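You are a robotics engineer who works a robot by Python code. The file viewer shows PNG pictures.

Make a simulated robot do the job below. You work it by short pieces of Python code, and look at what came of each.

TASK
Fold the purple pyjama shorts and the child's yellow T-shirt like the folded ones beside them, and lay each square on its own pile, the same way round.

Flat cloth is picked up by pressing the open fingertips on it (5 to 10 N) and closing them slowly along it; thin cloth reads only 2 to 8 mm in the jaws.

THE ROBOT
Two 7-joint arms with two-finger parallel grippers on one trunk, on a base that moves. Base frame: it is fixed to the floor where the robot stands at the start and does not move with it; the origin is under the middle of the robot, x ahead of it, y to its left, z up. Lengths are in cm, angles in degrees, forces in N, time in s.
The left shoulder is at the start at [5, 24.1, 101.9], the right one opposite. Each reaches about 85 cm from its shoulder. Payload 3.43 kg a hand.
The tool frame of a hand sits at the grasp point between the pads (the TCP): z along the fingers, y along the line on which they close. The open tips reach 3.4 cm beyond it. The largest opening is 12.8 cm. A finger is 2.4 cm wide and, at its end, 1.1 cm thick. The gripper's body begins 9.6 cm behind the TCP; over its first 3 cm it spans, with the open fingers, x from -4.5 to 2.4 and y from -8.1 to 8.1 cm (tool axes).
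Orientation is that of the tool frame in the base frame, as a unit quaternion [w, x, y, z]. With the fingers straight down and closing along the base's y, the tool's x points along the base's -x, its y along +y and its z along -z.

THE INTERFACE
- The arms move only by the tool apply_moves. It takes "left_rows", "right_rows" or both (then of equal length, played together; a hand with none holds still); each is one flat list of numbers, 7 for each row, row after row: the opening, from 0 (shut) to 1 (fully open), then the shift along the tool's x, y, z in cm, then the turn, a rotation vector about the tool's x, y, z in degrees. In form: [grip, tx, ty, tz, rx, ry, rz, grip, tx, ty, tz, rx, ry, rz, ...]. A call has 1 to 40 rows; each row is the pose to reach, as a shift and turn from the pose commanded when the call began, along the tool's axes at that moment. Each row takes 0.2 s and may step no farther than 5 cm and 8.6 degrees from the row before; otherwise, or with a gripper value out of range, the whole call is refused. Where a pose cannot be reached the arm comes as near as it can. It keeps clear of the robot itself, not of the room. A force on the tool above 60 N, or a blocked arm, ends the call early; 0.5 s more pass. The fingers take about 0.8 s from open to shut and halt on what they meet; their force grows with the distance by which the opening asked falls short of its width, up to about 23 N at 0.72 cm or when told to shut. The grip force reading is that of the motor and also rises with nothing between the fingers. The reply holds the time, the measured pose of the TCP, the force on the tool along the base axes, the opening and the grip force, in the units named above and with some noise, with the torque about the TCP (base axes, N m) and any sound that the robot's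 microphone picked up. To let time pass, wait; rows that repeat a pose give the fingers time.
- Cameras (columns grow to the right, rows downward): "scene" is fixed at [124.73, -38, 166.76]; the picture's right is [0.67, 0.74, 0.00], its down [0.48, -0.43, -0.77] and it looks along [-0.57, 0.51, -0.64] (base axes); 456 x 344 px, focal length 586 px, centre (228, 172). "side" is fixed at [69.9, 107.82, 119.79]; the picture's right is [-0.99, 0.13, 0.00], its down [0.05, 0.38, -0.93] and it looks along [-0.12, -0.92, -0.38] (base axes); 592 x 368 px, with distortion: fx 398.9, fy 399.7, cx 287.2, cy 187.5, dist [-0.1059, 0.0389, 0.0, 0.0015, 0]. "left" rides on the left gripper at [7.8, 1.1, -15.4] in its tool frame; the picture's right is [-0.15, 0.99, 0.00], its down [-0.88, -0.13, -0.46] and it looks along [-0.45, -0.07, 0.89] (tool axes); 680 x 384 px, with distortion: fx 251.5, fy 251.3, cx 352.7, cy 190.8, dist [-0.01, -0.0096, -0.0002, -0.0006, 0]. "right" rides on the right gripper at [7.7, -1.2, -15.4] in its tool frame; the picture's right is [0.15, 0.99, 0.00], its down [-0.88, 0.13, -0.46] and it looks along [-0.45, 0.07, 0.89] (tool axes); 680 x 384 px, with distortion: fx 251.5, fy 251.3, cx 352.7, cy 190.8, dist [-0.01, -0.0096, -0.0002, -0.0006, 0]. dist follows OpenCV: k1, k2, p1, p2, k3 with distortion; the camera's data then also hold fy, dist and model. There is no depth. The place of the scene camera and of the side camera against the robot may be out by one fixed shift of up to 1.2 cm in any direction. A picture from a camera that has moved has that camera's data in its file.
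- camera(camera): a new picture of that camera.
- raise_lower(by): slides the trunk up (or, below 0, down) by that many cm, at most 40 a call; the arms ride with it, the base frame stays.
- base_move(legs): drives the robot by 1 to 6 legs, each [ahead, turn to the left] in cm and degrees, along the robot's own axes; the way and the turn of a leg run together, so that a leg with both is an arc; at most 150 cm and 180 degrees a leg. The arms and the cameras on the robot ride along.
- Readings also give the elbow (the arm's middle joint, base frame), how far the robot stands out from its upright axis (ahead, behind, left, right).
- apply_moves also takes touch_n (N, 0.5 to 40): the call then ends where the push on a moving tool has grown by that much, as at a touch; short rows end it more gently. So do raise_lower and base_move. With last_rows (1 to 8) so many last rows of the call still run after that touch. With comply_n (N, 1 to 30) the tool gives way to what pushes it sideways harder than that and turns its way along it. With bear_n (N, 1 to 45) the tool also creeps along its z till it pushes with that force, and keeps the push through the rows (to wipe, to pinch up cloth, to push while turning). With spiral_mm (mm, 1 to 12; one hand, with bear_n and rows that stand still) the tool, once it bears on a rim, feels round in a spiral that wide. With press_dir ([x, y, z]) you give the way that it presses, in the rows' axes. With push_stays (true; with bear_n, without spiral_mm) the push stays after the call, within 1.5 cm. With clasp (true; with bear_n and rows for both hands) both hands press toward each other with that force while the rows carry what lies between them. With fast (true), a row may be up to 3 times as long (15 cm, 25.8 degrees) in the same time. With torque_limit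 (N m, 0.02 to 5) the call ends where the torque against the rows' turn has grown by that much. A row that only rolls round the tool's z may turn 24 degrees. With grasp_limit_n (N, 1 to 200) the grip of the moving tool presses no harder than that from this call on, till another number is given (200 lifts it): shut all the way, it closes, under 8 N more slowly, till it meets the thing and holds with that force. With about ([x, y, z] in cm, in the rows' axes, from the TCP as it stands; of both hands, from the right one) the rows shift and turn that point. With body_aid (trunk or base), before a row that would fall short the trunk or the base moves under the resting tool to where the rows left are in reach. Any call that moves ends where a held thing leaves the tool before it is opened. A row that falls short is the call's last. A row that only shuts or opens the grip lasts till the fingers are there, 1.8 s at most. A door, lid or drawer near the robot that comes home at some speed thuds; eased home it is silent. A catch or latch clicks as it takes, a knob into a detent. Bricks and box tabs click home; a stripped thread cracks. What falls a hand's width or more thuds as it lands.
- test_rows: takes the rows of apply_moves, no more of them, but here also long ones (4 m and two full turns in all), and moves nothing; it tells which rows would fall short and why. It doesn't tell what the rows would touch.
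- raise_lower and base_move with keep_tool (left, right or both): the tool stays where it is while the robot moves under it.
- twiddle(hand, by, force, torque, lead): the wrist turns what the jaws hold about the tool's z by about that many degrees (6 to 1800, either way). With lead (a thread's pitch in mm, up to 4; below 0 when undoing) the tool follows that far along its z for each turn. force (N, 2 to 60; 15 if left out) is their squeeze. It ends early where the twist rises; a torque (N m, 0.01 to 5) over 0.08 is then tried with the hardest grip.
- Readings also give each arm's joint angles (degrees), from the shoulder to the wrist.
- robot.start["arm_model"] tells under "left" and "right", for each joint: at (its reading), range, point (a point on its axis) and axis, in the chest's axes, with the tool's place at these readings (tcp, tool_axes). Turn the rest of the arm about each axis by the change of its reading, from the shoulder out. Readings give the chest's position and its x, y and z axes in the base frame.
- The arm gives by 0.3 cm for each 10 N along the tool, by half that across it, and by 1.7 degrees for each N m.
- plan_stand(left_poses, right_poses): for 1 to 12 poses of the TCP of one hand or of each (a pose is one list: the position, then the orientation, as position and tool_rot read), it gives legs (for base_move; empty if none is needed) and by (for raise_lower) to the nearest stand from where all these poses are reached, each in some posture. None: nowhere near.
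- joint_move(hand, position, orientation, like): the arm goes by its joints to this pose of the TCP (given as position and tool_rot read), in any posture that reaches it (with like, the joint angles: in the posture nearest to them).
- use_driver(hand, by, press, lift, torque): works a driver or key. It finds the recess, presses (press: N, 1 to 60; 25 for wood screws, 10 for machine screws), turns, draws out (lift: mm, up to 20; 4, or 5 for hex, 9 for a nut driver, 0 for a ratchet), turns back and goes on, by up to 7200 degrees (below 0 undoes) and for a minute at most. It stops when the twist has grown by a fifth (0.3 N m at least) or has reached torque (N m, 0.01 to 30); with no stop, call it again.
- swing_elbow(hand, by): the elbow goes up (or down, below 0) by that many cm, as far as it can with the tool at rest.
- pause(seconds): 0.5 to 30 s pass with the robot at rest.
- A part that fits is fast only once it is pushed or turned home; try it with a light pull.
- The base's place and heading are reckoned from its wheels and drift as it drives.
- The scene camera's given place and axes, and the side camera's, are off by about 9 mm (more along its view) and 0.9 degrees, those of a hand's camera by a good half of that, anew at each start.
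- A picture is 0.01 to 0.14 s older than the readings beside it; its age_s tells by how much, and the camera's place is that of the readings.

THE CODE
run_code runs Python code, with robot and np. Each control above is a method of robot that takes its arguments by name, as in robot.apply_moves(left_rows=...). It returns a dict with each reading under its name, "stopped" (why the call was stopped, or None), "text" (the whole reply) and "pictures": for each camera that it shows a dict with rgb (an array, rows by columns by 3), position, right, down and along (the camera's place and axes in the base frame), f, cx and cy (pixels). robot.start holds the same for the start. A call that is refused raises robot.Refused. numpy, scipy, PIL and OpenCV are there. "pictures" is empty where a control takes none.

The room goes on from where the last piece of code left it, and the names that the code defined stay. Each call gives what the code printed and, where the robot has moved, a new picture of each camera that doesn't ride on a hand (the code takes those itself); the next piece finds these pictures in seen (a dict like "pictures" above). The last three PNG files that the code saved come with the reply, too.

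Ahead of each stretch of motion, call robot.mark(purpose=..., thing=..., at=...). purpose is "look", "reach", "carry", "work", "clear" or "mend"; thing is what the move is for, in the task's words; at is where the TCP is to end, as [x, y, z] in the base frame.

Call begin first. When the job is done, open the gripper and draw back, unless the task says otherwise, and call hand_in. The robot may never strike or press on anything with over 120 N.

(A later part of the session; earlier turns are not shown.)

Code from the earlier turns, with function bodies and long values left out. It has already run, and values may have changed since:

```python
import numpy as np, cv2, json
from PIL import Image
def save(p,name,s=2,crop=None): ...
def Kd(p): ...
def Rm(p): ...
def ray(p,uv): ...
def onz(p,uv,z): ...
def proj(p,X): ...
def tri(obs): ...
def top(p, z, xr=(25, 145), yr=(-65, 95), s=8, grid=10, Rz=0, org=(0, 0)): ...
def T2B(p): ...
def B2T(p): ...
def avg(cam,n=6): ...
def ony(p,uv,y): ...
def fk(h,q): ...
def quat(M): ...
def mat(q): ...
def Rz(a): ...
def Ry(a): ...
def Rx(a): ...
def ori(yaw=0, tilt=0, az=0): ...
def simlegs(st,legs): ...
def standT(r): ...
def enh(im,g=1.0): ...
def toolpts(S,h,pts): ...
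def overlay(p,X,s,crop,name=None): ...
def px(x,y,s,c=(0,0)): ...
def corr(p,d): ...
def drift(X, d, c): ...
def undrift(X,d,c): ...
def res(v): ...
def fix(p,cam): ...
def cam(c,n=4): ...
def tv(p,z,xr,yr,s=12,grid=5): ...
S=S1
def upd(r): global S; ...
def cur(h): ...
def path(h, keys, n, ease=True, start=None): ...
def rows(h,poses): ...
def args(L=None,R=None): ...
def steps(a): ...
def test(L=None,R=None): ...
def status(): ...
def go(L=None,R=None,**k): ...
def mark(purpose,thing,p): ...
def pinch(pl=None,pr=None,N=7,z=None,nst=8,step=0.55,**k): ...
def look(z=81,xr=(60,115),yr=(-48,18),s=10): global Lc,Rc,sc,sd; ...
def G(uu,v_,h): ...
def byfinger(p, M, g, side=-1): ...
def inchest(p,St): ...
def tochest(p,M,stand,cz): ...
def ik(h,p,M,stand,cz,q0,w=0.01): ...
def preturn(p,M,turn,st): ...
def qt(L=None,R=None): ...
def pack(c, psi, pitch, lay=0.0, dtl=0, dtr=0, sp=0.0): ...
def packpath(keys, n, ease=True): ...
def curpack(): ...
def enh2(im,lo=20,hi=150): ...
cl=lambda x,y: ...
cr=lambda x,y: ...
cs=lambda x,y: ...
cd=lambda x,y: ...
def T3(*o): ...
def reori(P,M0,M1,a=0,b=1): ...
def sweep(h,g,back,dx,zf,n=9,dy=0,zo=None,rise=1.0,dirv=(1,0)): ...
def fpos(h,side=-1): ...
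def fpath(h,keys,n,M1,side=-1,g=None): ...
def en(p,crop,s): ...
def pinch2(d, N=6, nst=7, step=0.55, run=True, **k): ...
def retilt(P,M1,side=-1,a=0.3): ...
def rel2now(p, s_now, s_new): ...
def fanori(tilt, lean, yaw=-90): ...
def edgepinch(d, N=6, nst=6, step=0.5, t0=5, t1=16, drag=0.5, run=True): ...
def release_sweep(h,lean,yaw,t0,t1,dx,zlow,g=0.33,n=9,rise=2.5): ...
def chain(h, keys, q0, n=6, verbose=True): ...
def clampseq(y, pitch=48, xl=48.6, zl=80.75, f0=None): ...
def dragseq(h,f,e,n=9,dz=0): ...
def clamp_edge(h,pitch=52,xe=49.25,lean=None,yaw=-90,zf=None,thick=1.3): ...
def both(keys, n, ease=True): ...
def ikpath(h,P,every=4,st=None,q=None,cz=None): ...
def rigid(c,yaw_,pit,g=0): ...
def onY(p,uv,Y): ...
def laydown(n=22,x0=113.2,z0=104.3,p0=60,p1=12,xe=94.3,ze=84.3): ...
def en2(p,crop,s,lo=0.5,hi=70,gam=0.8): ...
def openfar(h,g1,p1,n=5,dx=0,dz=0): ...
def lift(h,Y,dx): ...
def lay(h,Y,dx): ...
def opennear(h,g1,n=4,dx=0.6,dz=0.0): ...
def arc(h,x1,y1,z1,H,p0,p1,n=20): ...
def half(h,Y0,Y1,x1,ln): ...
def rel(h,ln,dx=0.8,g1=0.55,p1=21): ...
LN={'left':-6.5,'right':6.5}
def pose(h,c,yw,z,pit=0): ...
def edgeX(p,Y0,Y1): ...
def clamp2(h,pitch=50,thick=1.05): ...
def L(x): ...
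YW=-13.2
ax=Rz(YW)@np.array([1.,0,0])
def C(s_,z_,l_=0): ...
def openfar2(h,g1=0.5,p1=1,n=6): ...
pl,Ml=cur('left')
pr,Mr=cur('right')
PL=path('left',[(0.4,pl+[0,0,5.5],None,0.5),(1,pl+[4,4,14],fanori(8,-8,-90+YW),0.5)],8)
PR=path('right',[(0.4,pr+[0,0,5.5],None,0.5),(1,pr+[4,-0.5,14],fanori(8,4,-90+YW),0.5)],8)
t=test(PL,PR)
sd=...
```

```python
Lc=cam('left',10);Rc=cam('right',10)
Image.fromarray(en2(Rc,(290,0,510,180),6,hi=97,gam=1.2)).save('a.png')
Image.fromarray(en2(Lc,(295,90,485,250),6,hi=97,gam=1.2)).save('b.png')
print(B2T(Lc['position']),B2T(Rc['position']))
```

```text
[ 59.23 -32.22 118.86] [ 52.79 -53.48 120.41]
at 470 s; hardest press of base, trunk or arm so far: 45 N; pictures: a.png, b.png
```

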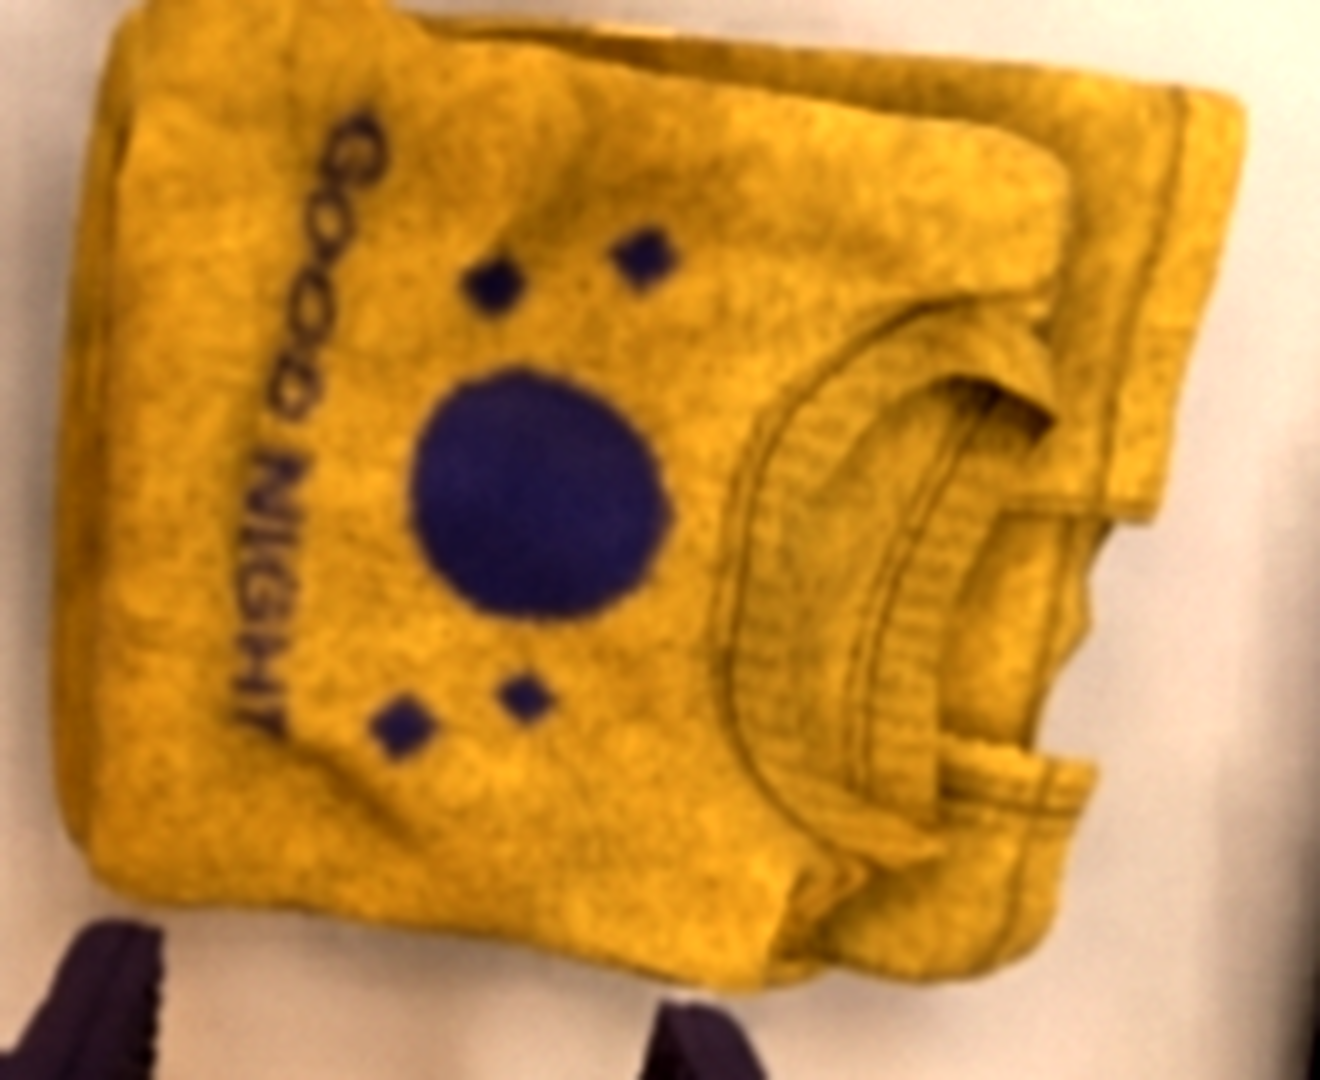

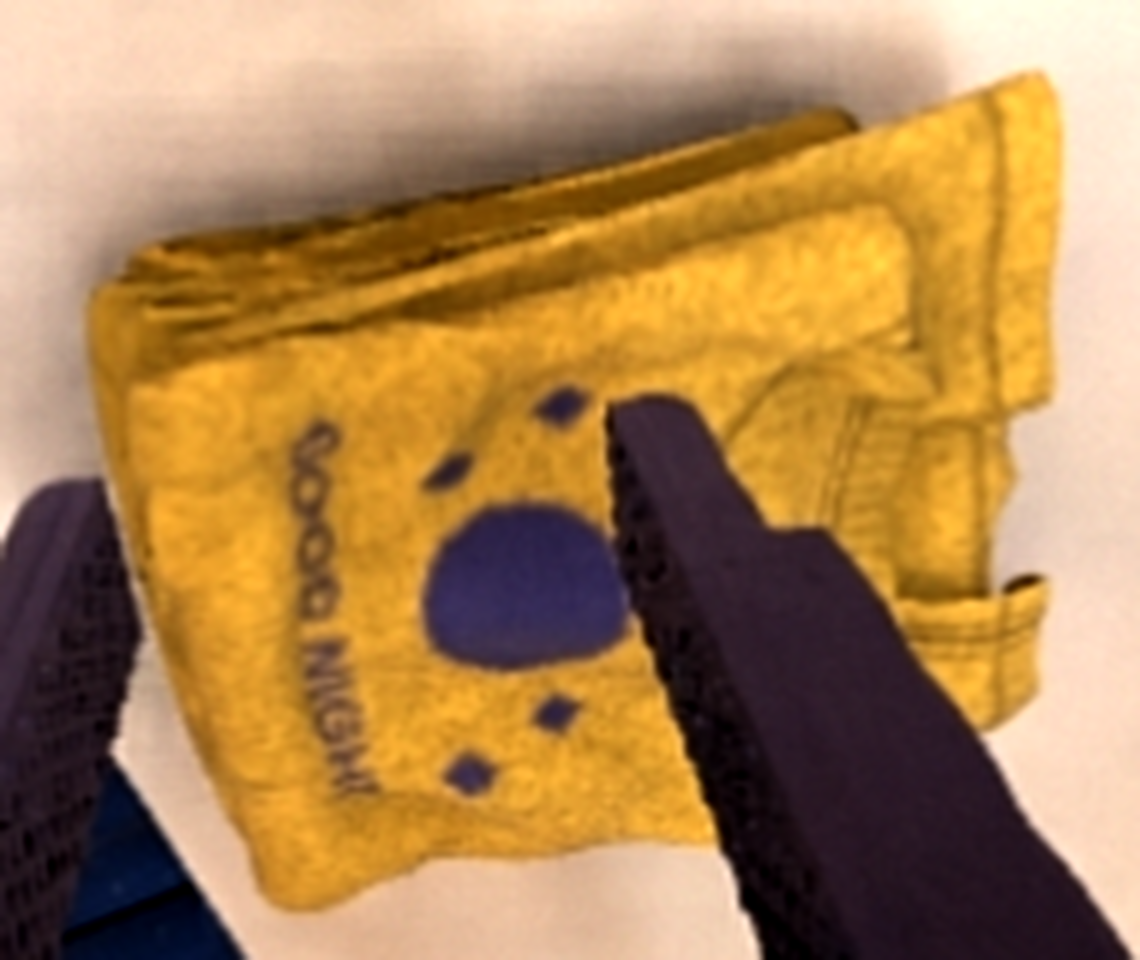

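```python
Rp=lambda x,y:(Rc,px(x,y,6,(290,0)));Lp=lambda x,y:(Lc,px(x,y,6,(295,90)));Sp=lambda x,y:(sd,px(x,y,10,(150,85)))
def ST(p): 
    v=Rz(-YW)@(np.array(p)-np.array([52.05,-53.2,0]));return v.round(1)
for n_,o in {'diaL far':(Rp(645,258),Lp(560,405)),'diaL near':(Rp(493,286),Lp(448,470)),'diaR far':(Rp(526,698),Lp(556,712)),'diaR near':(Rp(403,727),Lp(470,773)),
  'hemL':(Rp(1240,100),Lp(1048,78)),'flap1 corner':(Rp(1152,520),Lp(1050,405)),'flap2 corner':(Rp(1097,768),Lp(1046,580)),'collarL':(Rp(1055,420),Lp(935,395)),'shoulderL':(Rp(1062,170),Lp(905,228)),'foldR':(Rp(110,890),Lp(275,900)),'text T':(Rp(258,725),Lp(358,788)),'text G':(Rp(355,140),Lp(315,440))}.items():
    p,e=T3(*o);print(n_,p,e,ST(p))
for n_,uv,z in(('collarR',(940,852),89),('curlR',(790,880),90),('shoulderR',(770,985),89),('hemR',(1045,945),87),('hemC',(1060,690),86.5),('foldC',(100,480),87.5),('pile fold',(57,520),85.3),('print',(535,495),88.7)):
    p=B2T(onz(Rc,Rp(*uv)[1],z));print(n_,p,ST(p))
print('side: peak',onY(sd,Sp(395,268)[1],-63),'fold',onY(sd,Sp(760,287)[1],-60),'mid',onY(sd,Sp(580,292)[1],-61),'print',onY(sd,Sp(585,350)[1],-54.5))
```

```text
diaL far [ 62.87 -50.5   87.69] [0.14, 0.14] [ 9.9  5.1 87.7]
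diaL near [ 59.82 -50.8   87.85] [0.12, 0.12] [ 7.   4.1 87.8]
diaR far [ 59.96 -58.45  88.6 ] [0.12, 0.12] [ 8.9 -3.3 88.6]
diaR near [ 57.25 -58.67  89.24] [0.1, 0.1] [ 6.3 -4.1 89.2]
hemL [ 75.82 -48.31  86.74] [0.12, 0.12] [22.  10.2 86.7]
flap1 corner [ 74.36 -56.23  87.65] [0.07, 0.07] [22.4  2.1 87.6]
flap2 corner [ 73.51 -61.47  87.92] [0.09, 0.09] [22.8 -3.1 87.9]
collarL [ 71.32 -54.02  88.42] [0.14, 0.14] [19.   3.6 88.4]
shoulderL [ 71.33 -49.56  88.13] [0.01, 0.01] [17.9  8.  88.1]
foldR [ 50.69 -61.68  87.69] [0.22, 0.22] [ 0.6 -8.6 87.7]
text T [ 54.34 -58.46  88.31] [0.13, 0.13] [ 3.4 -4.6 88.3]
text G [ 57.29 -48.33  88.38] [0.11, 0.11] [ 4.   5.9 88.4]
collarR [ 69.33 -62.73  89.  ] [19.  -5.3 89. ]
curlR [ 65.4  -62.66  90.  ] [15.2 -6.2 90. ]
shoulderR [ 65.42 -65.37  89.  ] [15.8 -8.8 89. ]
hemR [ 73.35 -66.    87.  ] [23.7 -7.6 87. ]
hemC [ 73.35 -59.91  86.5 ] [22.3 -1.7 86.5]
foldC [ 51.95 -53.62  87.5 ] [ 0.  -0.4 87.5]
pile fold [ 50.88 -54.32  85.3 ] [-0.9 -1.4 85.3]
print [ 60.4  -54.59  88.7 ] [ 8.5  0.6 88.7]
side: peak [ 66.33 -63.    90.55] fold [ 53.71 -60.    89.07] mid [ 60.17 -61.    89.39] print [ 61.94 -54.5   88.74]
at 470 s; hardest press of base, trunk or arm so far: 45 N; pictures: none, as the robot has not moved
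```

```python
O=np.array([52.05,-53.2,0])
def PT(s_,l_,z_): return O+Rz(YW)@np.array([s_,l_,0])+[0,0,z_]
Mh={h:fanori(15,LN[h],-90+YW) for h in LN}
SS={'left':(16.8,6.7,87.85),'right':(15.4,-6.9,88.15)}
PP={}
for h,(s_,l_,z_) in SS.items():
    PP[h]=path(h,[(0.65,PT(s_-1,l_,z_+5.5),Mh[h],0),(1,PT(s_,l_,z_),Mh[h],0)],12)
    PP[h]+=[(PT(s_+1.6*(i+1)/5,l_,z_),Mh[h],0) for i in range(5)]
    ikpath(h,PP[h],20)
t=test(PP['left'],PP['right'])
sd0=sd
if 'every row' in t:
    mark('work',"child's yellow T-shirt",PT(20,6.7,87.9));go(PP['left'],PP['right'])
    look(87.5,(46,82),(-72,-38),14)
    sd=cam('side',10);Image.fromarray(np.vstack([en(sd0,(150,100,260,160),10),en(sd,(150,100,260,160),10)])).save('f.png')
```

```text
left [ 71. -51.  88.] [ 91.  17. -89.  75.  77. -83.  -9.] 0.0 [ 66. -16. 113.]
  right [ 67. -64.  88.] [ 101.   14. -110.   58.  -69.   66.  -74.] 0.0 [ 30. -66. 118.]
left_rows max step 2.47 1.1
right_rows max step 1.92 1.2
every row is in reach
["left joints allow a turn about the tool's z of: [160.0, -180.0]", "right joints allow a turn about the tool's z of: [260.0, -100.0]", 'hardest press of base, trunk or arm so far: 45 N', 'stops so far: 2']
left tip [ 71.49 -50.92  87.84] z [ 0.21 -0.17 -0.96] y [ 0.94 -0.22  0.25] open 0.0 gf 18.1 F [-0.6, 0.4, 2.6] q [91.5, 16.8, -89.1, 75.2, 77.8, -82.9, -8.7] elb [ 66.16 -16.36 112.8 ]
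right tip [ 67.05 -63.77  88.29] z [ 0.28  0.05 -0.96] y [ 0.94 -0.22  0.26] open 0.0 gf 18.6 F [0.2, 0.5, -1.0] q [101.9, 14.4, -110.2, 58.3, -68.9, 65.5, -74.2] elb [ 29.68 -65.43 117.7 ]
stand [ 19.41 -20.73 -36.2 ] chest z 112.03 clock 474.1 stopped None
at 474 s; hardest press of base, trunk or arm so far: 45 N; pictures: scene, side, h.png, t1.png, f.png
```

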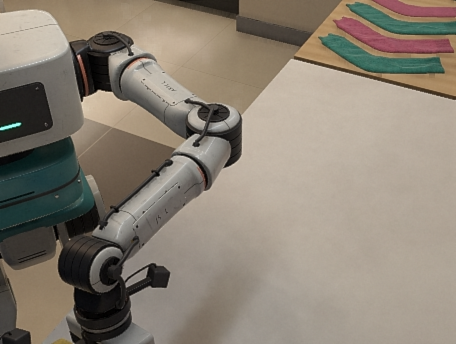

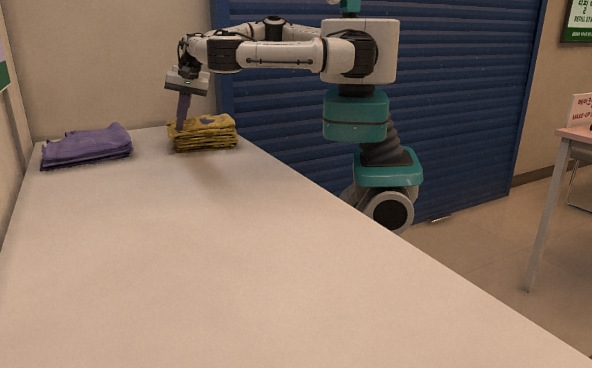

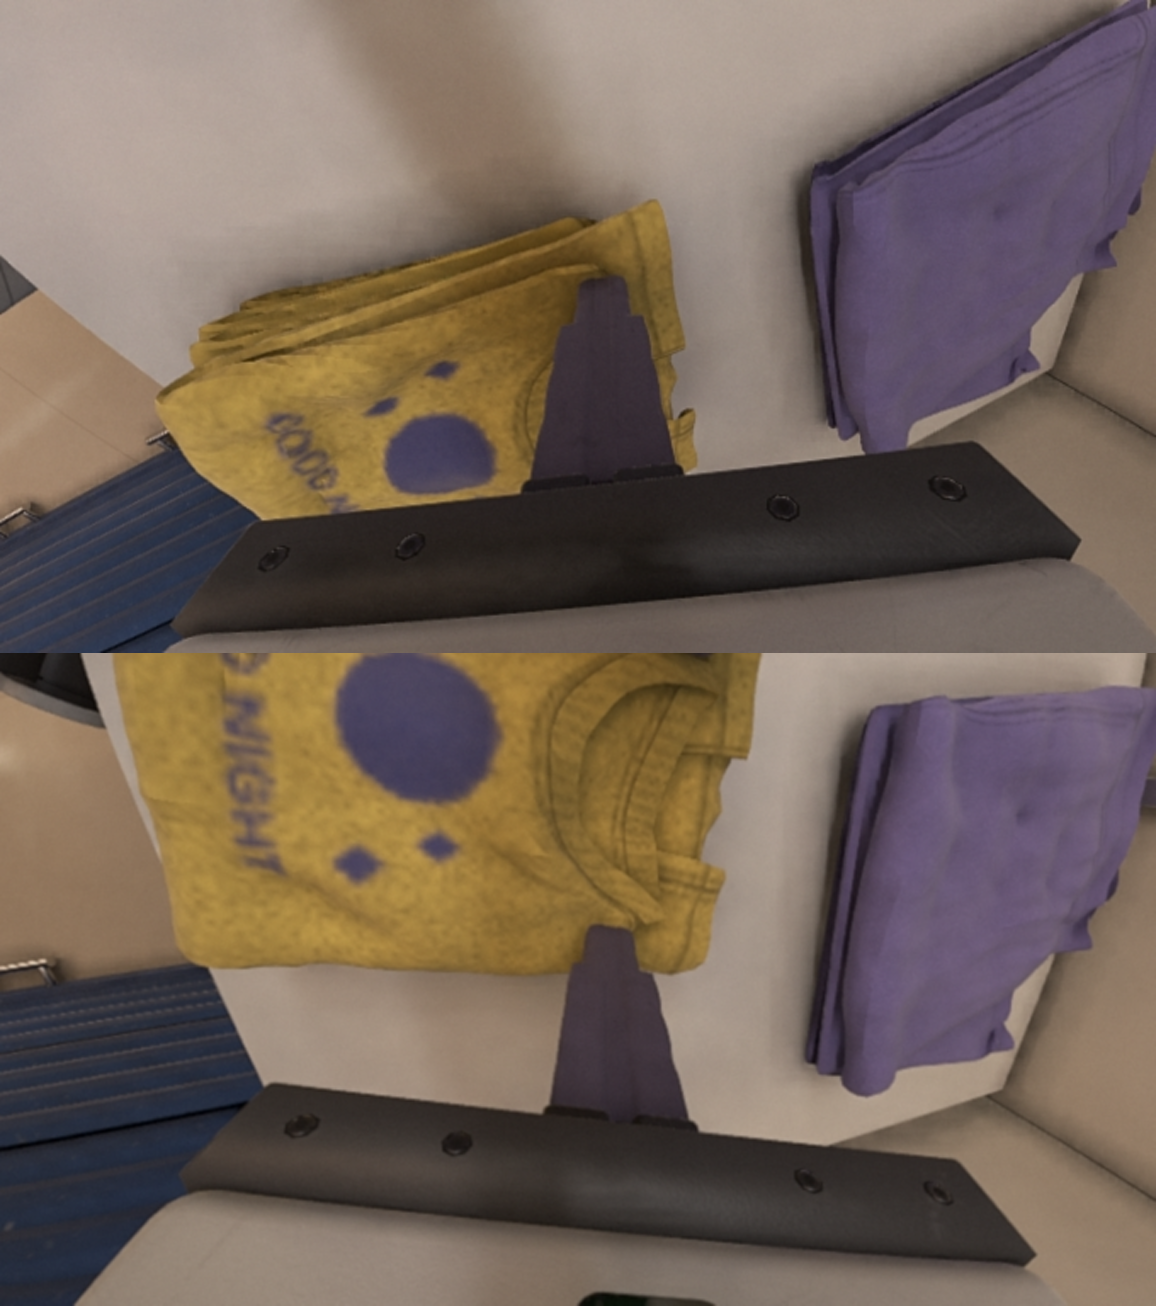

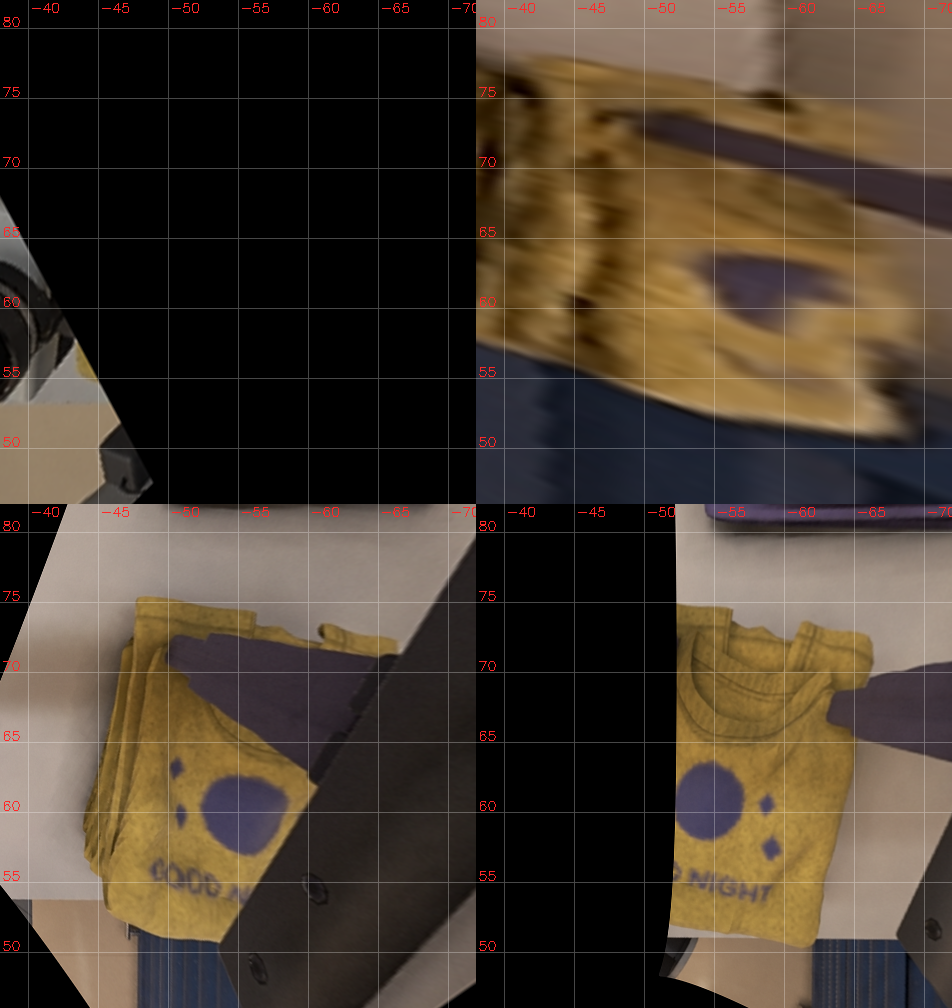

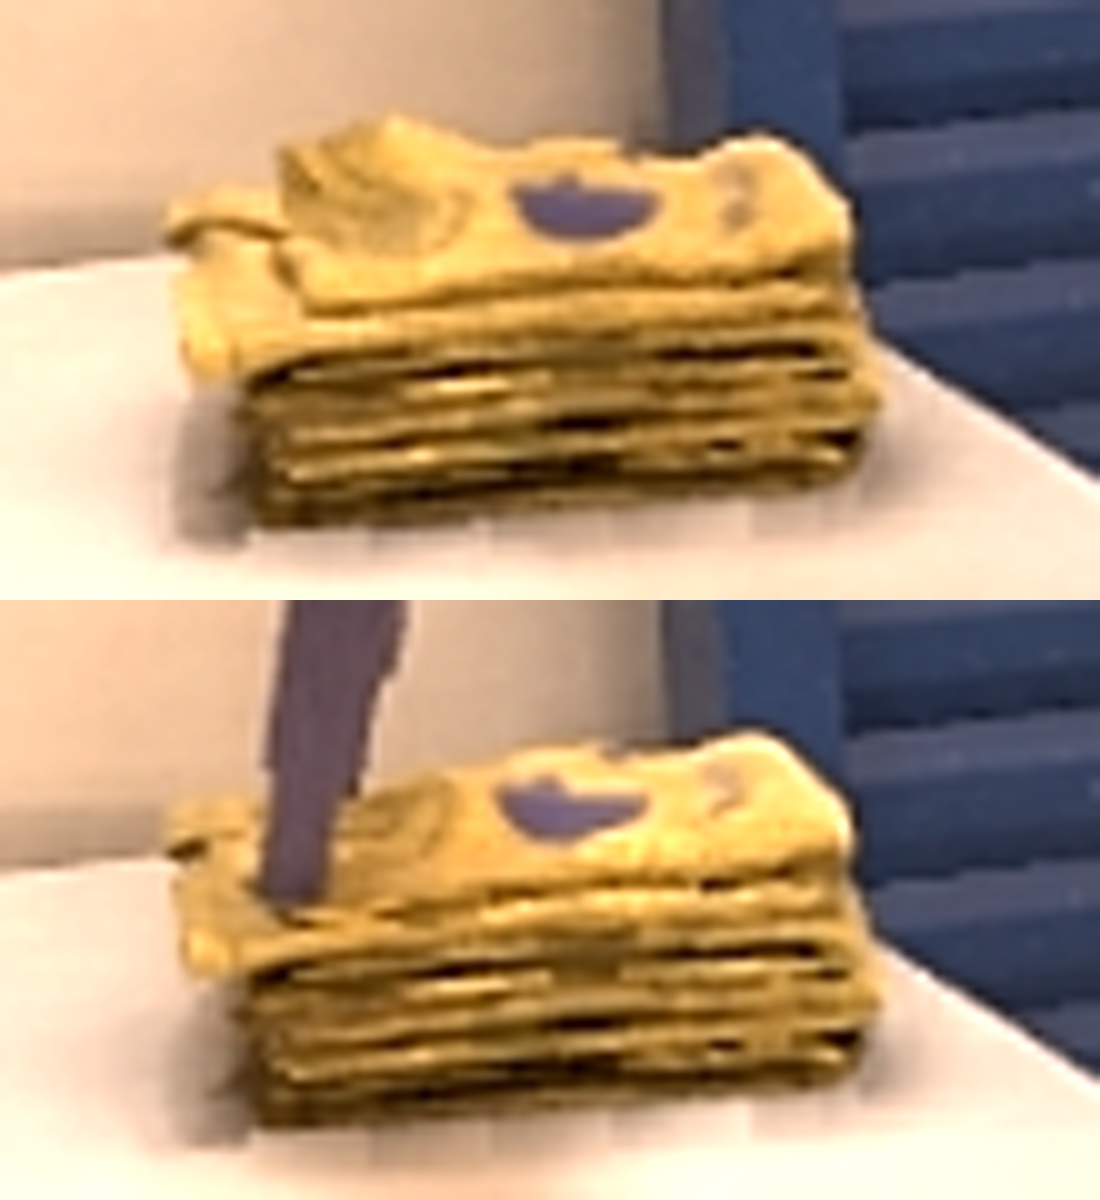

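```python
F0={h:np.array(S[h+'_force']) for h in LN}
SS={'left':(18.3,6.7,87.55),'right':(17.0,-6.9,87.75)}
PP={h:[(PT(*SS[h]),Mh[h],0)]*3 for h in LN}
go(PP['left'],PP['right'])
print({h:np.array(S[h+'_force'])-F0[h] for h in LN})
```

```text
["left joints allow a turn about the tool's z of: [160.0, -180.0]", "right joints allow a turn about the tool's z of: [260.0, -100.0]", 'hardest press of base, trunk or arm so far: 45 N', 'stops so far: 2']
left tip [ 71.43 -50.84  87.61] z [ 0.23 -0.17 -0.96] y [ 0.94 -0.22  0.27] open 0.0 gf 18.7 F [-0.5, -0.4, 3.6] q [91.4, 16.9, -89.7, 76.3, 76.7, -82.7, -7.7] elb [ 66.19 -16.26 112.8 ]
right tip [ 67.07 -63.83  87.79] z [ 0.28  0.05 -0.96] y [ 0.94 -0.22  0.26] open 0.0 gf 18.0 F [0.1, 1.5, 0.7] q [101.5, 14.4, -110.4, 58.3, -69.2, 65.0, -74.2] elb [ 29.77 -65.47 117.4 ]
stand [ 19.41 -20.73 -36.2 ] chest z 112.03 clock 474.8 stopped None
{'left': array([ 0.1, -0.8,  1. ]), 'right': array([-0.1,  1. ,  1.7])}
at 475 s; hardest press of base, trunk or arm so far: 45 N; pictures: scene, side
```

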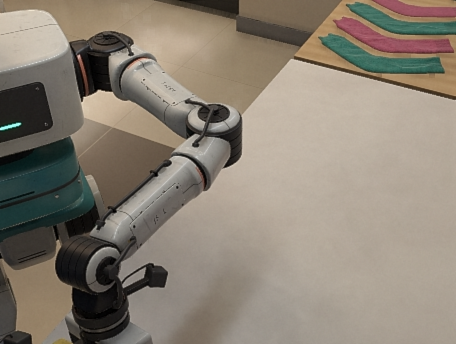

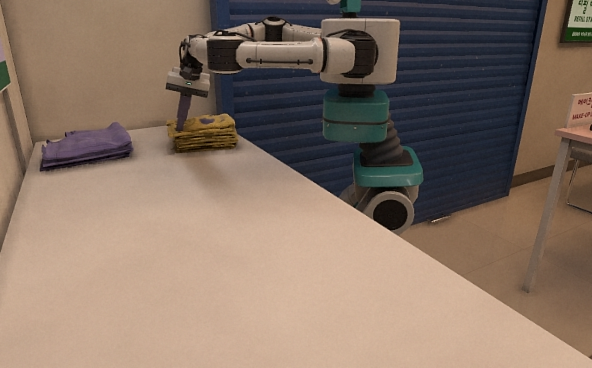

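```python
PP={h:[(PT(SS[h][0]+1.8*(i+1)/6,SS[h][1],SS[h][2]),Mh[h],0) for i in range(6)] for h in LN}
t=test(PP['left'],PP['right']);sd0=sd
if 'every row' in t:
    go(PP['left'],PP['right'])
    look(87.5,(46,82),(-72,-38),14)
    sd=cam('side',10);Image.fromarray(np.vstack([en(sd0,(150,100,260,160),10),en(sd,(150,100,260,160),10)])).save('f.png')
```

```text
left_rows max step 0.3 0.4
right_rows max step 0.3 0.2
every row is in reach
["left joints allow a turn about the tool's z of: [160.0, -190.0]", "right joints allow a turn about the tool's z of: [260.0, -90.0]", 'hardest press of base, trunk or arm so far: 45 N', 'stops so far: 2']
left tip [ 73.09 -51.25  87.5 ] z [ 0.22 -0.17 -0.96] y [ 0.94 -0.22  0.26] open 0.0 gf 17.7 F [-1.1, 0.8, 2.5] q [90.9, 16.3, -89.1, 71.8, 77.1, -81.9, -11.5] elb [ 66.06 -16.64 112.6 ]
right tip [ 68.75 -64.18  87.66] z [ 0.28  0.05 -0.96] y [ 0.94 -0.22  0.26] open 0.0 gf 17.7 F [-0.2, 1.4, 1.0] q [99.6, 10.4, -109.3, 50.2, -68.3, 66.7, -78.0] elb [ 31.45 -64.05 116.5 ]
stand [ 19.41 -20.73 -36.2 ] chest z 112.03 clock 478.9 stopped None
at 479 s; hardest press of base, trunk or arm so far: 45 N; pictures: scene, side, h.png, t1.png, f.png
```

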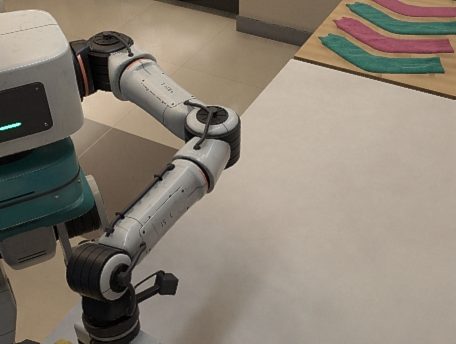

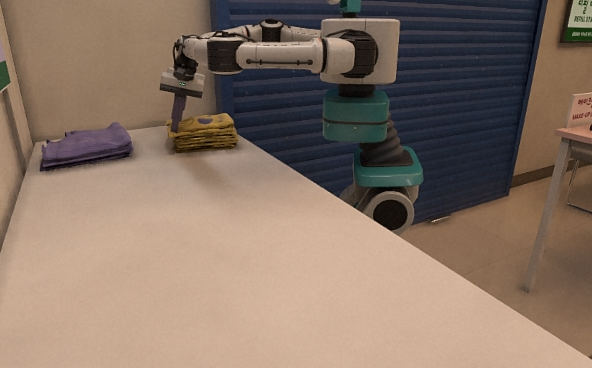

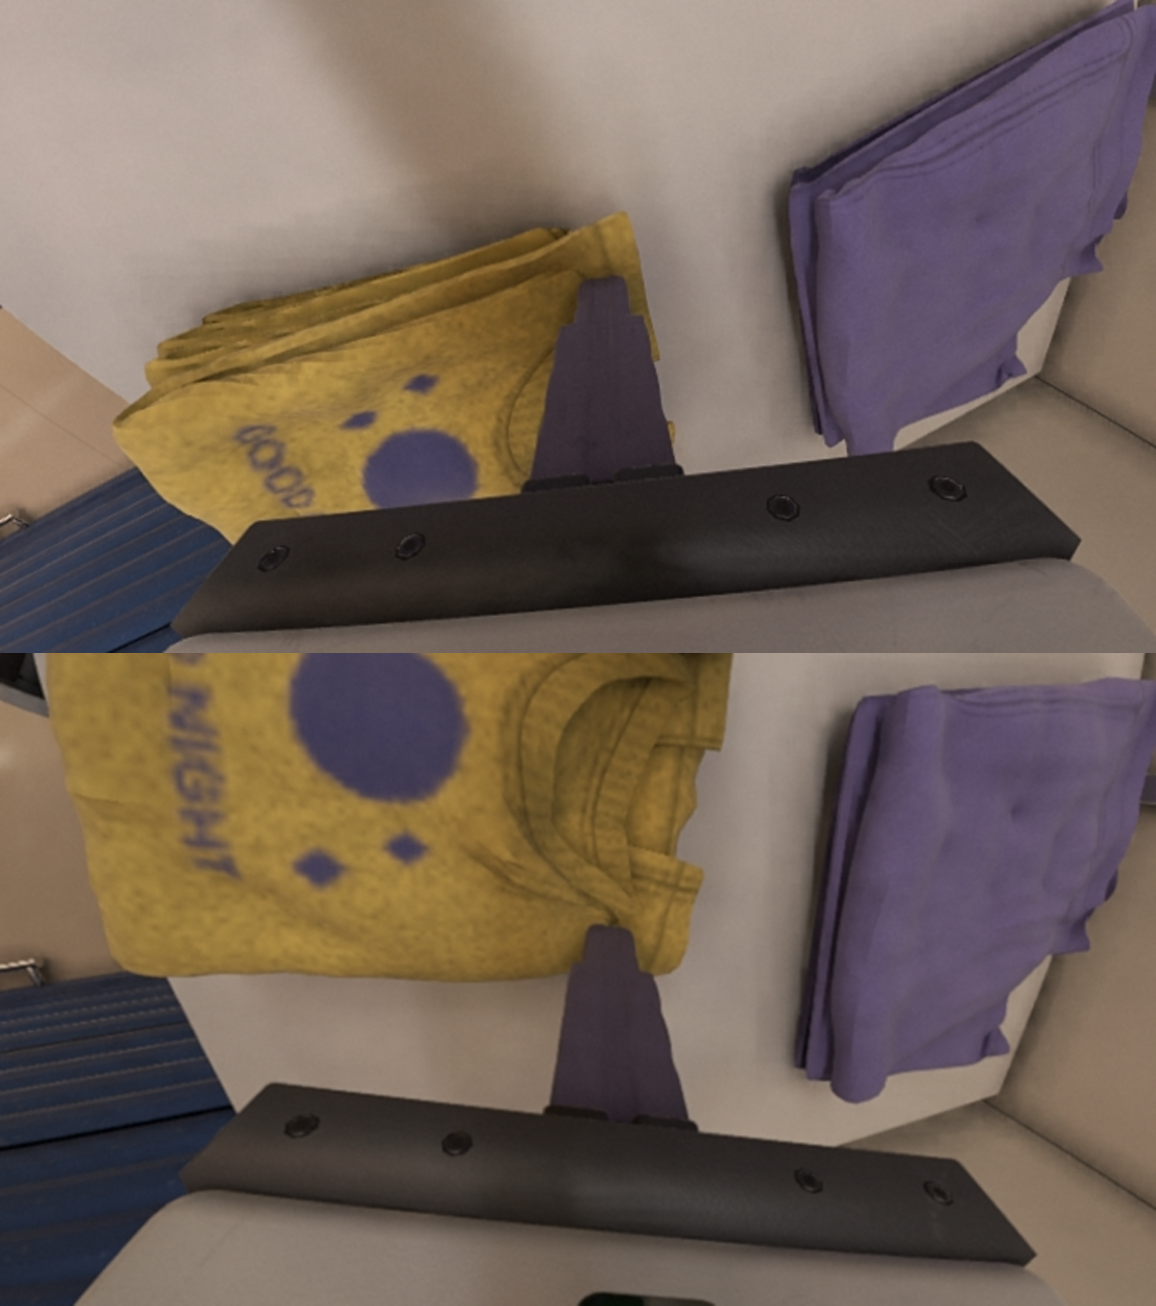

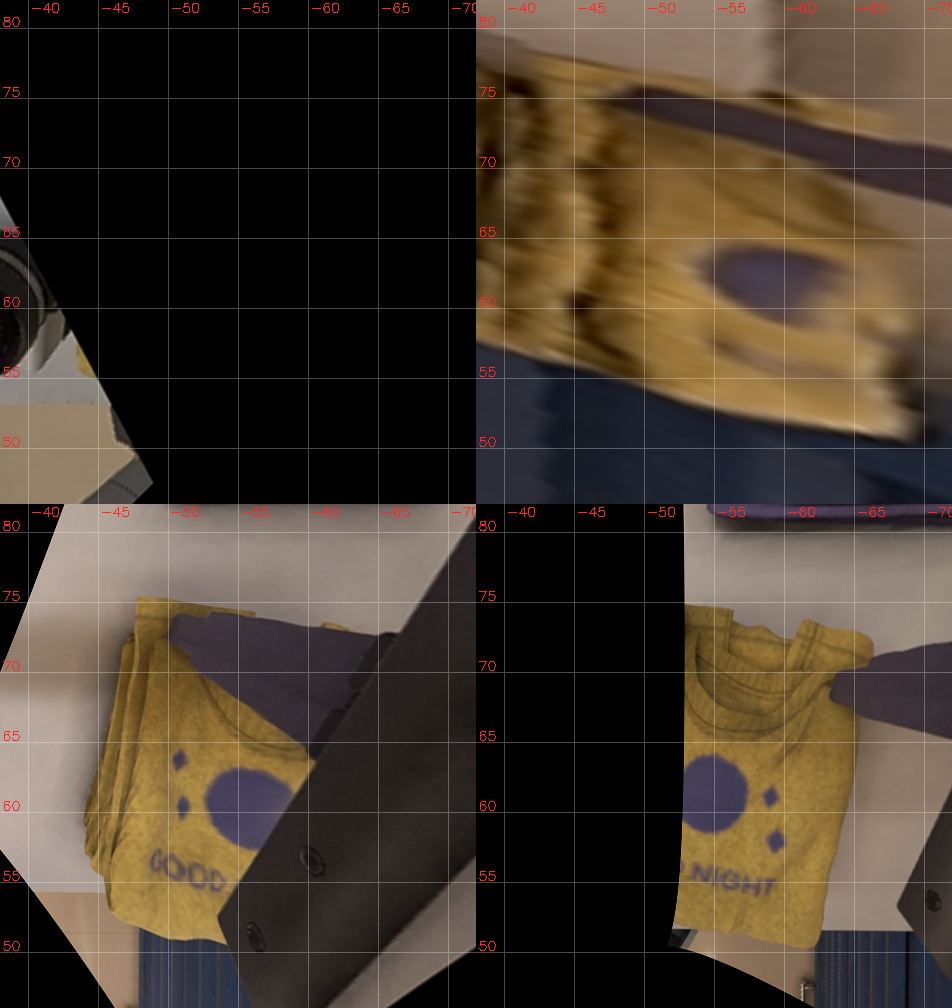

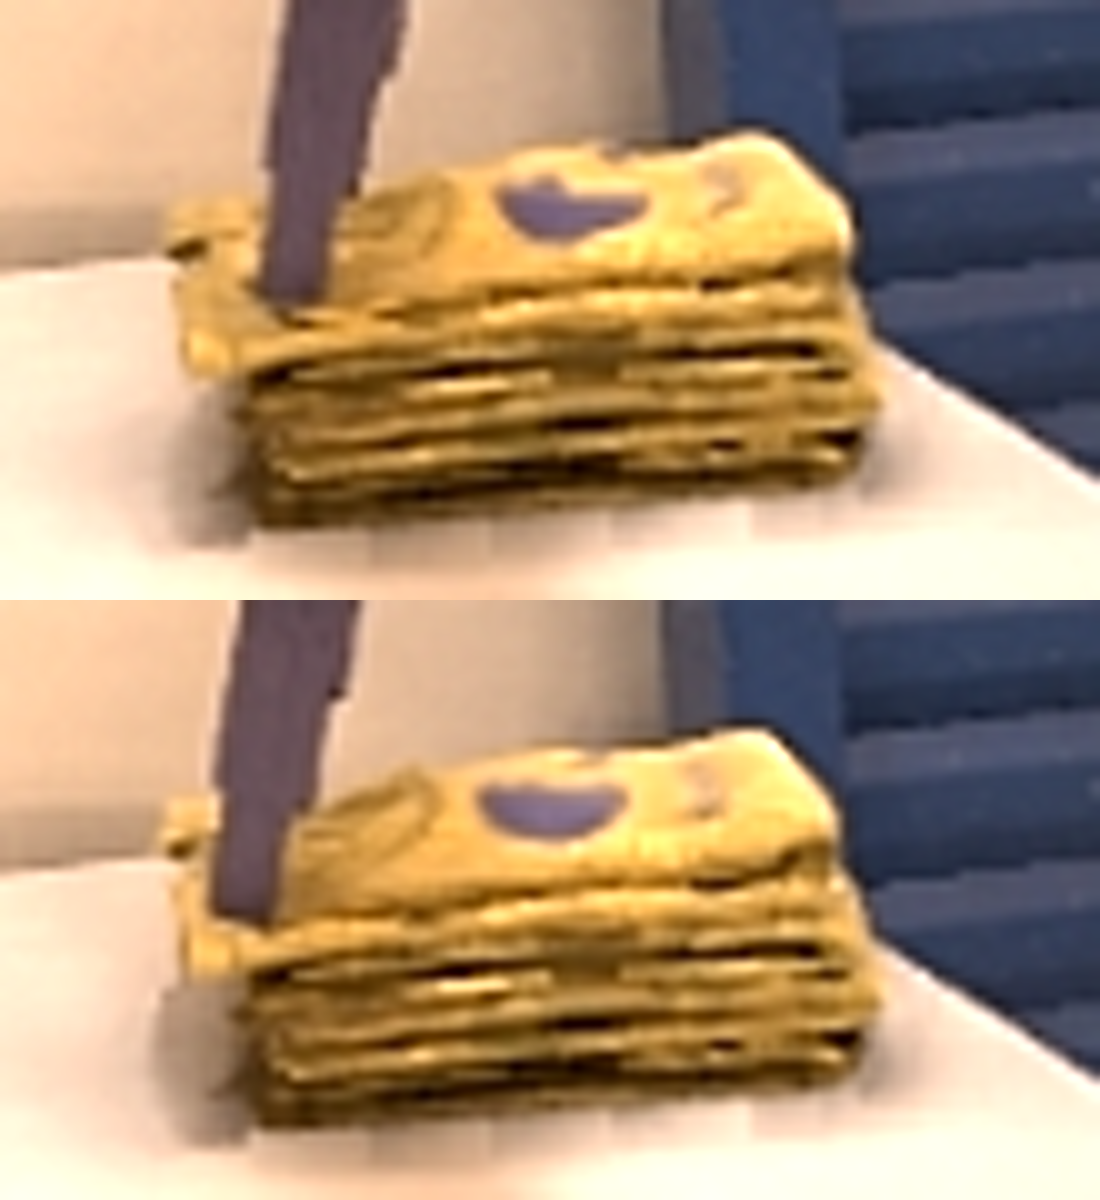

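```python
pl,Ml=cur('left');pr,Mr=cur('right')
PL=path('left',[(0.33,pl+[0,0,5.5],None,0.1),(1,[59,-38,106],fanori(10,-8,-90+YW),1)],12)
PR=path('right',[(0.33,pr+[0,0,5.5],None,0.1),(1,[55,-59.5,106],fanori(10,2,-90+YW),1)],12)
ikpath('right',PR,6);t=test(PL,PR);sd0=sd
if 'every row' in t:
    mark('clear',"child's yellow T-shirt",PL[-1][0]);go(PL,PR)
    Lc=cam('left',10);Rc=cam('right',10);sd=cam('side',10)
    Image.fromarray(np.vstack([cv2.resize(Lc['rgb'],None,fx=1.7,fy=1.7,interpolation=cv2.INTER_CUBIC),cv2.resize(Rc['rgb'],None,fx=1.7,fy=1.7,interpolation=cv2.INTER_CUBIC)])).save('h.png')
    Image.fromarray(np.hstack([tv(Lc,88,(46,82),(-72,-38),18),tv(Rc,88,(46,82),(-72,-38),18)])).save('t1.png')
    Image.fromarray(np.vstack([en(robot.start['pictures']['side'],(30,100,260,180),6),en(sd,(30,100,260,180),6)])).save('f.png')
```

```text
right [ 68. -64.  96.] [ 107.   10. -107.   49.  -66.   77.  -77.] 0.0 [ 31. -63. 121.]
  right [ 55. -60. 106.] [ 125.   25. -105.   81.  -62.   87.  -60.] 0.0 [ 22. -67. 128.]
left_rows max step 3.82 0.8
right_rows max step 3.09 1.0
every row is in reach
["left joints allow a turn about the tool's z of: [180.0, -200.0]", "right joints allow a turn about the tool's z of: [250.0, -110.0]", 'hardest press of base, trunk or arm so far: 45 N', 'stops so far: 2']
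left tip [ 58.99 -38.06 105.97] z [ 0.14 -0.17 -0.98] y [ 0.96 -0.22  0.17] open 12.8 gf 0.0 F [-0.6, 1.4, 0.0] q [112.2, 32.0, -77.8, 106.8, 104.1, -100.6, 10.6] elb [ 66.62  -7.07 122.9 ]
right tip [ 55.08 -59.44 106.08] z [ 0.17 -0.01 -0.98] y [ 0.96 -0.23  0.17] open 12.8 gf 0.2 F [1.5, 0.8, -1.9] q [126.4, 24.9, -106.8, 81.2, -61.1, 85.7, -60.2] elb [ 21.38 -66.07 128.9 ]
stand [ 19.42 -20.73 -36.2 ] chest z 112.2 clock 481.9 stopped None
at 482 s; hardest press of base, trunk or arm so far: 45 N; pictures: scene, side, h.png, t1.png, f.png
```

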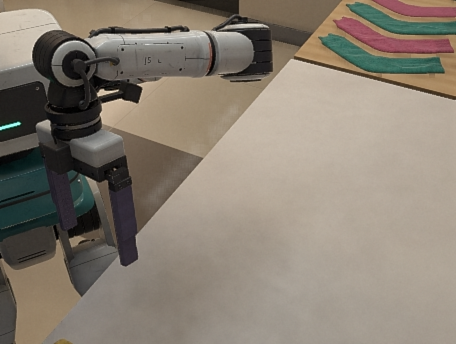

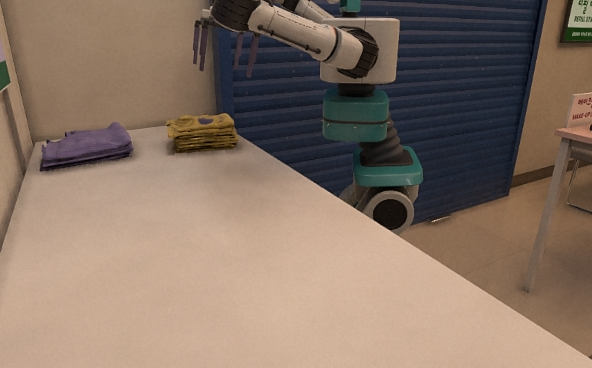

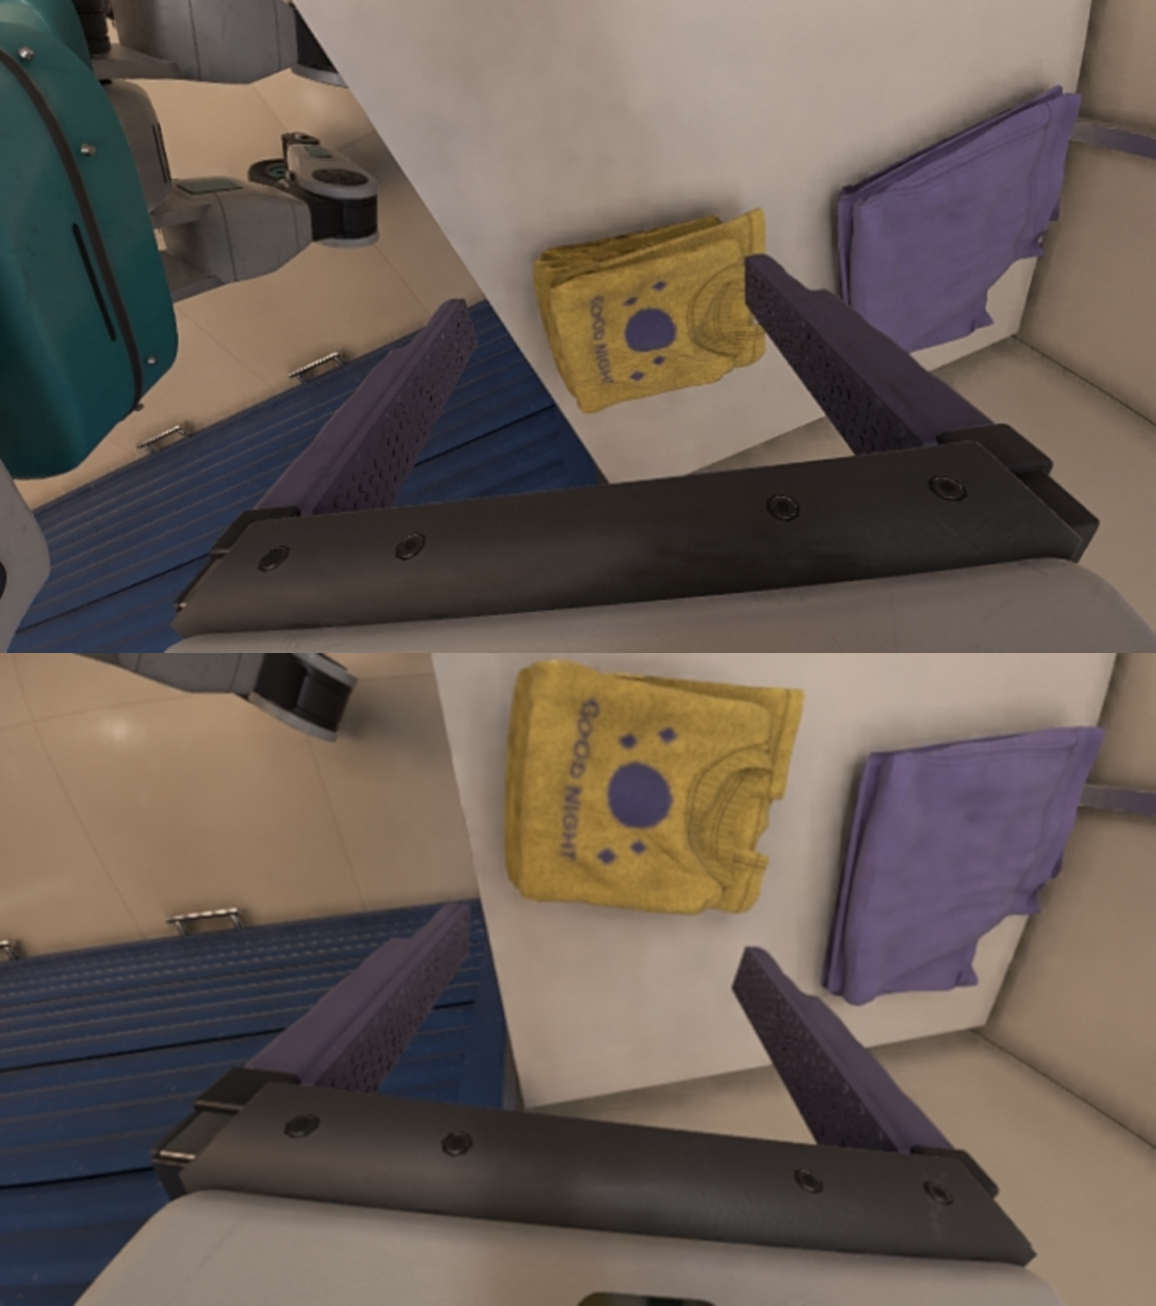

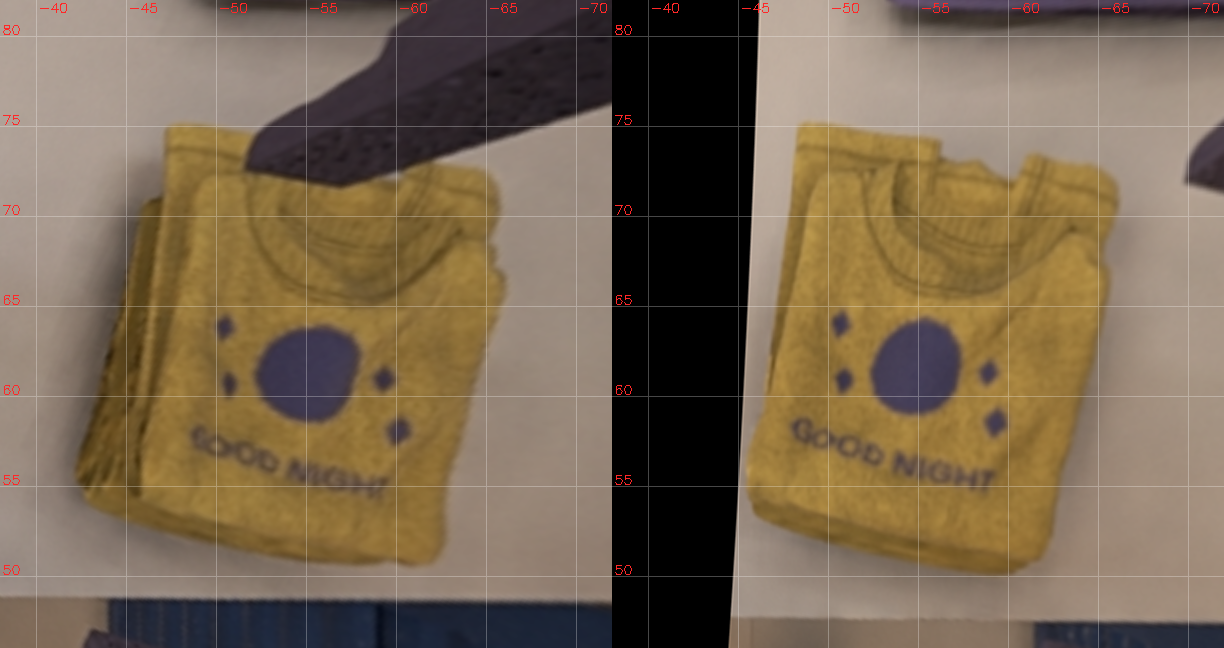

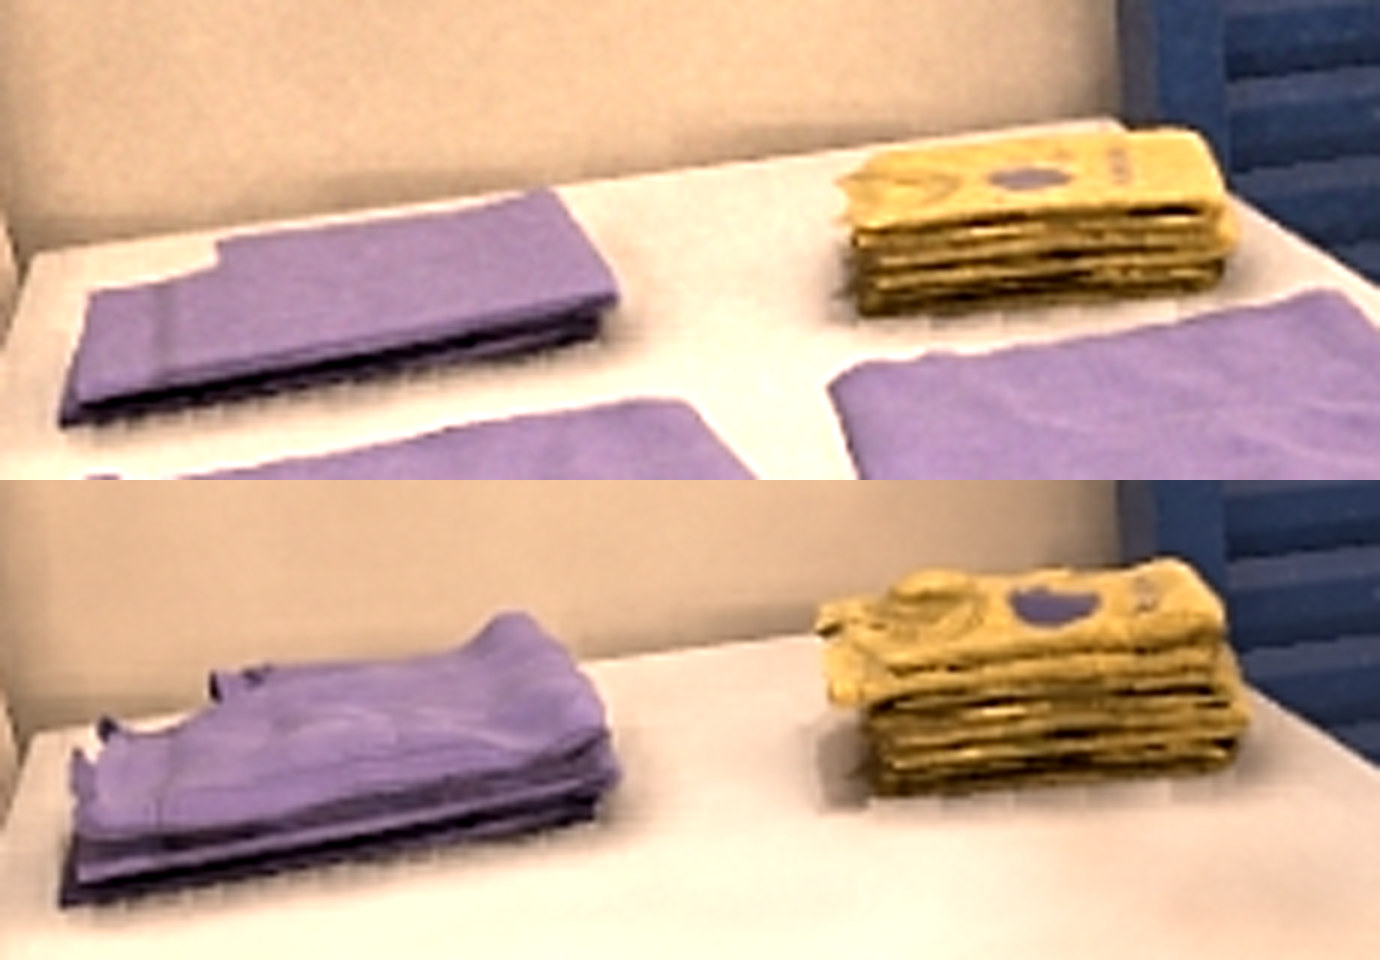

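Request:
hand_in()

```text
Handed in.
```

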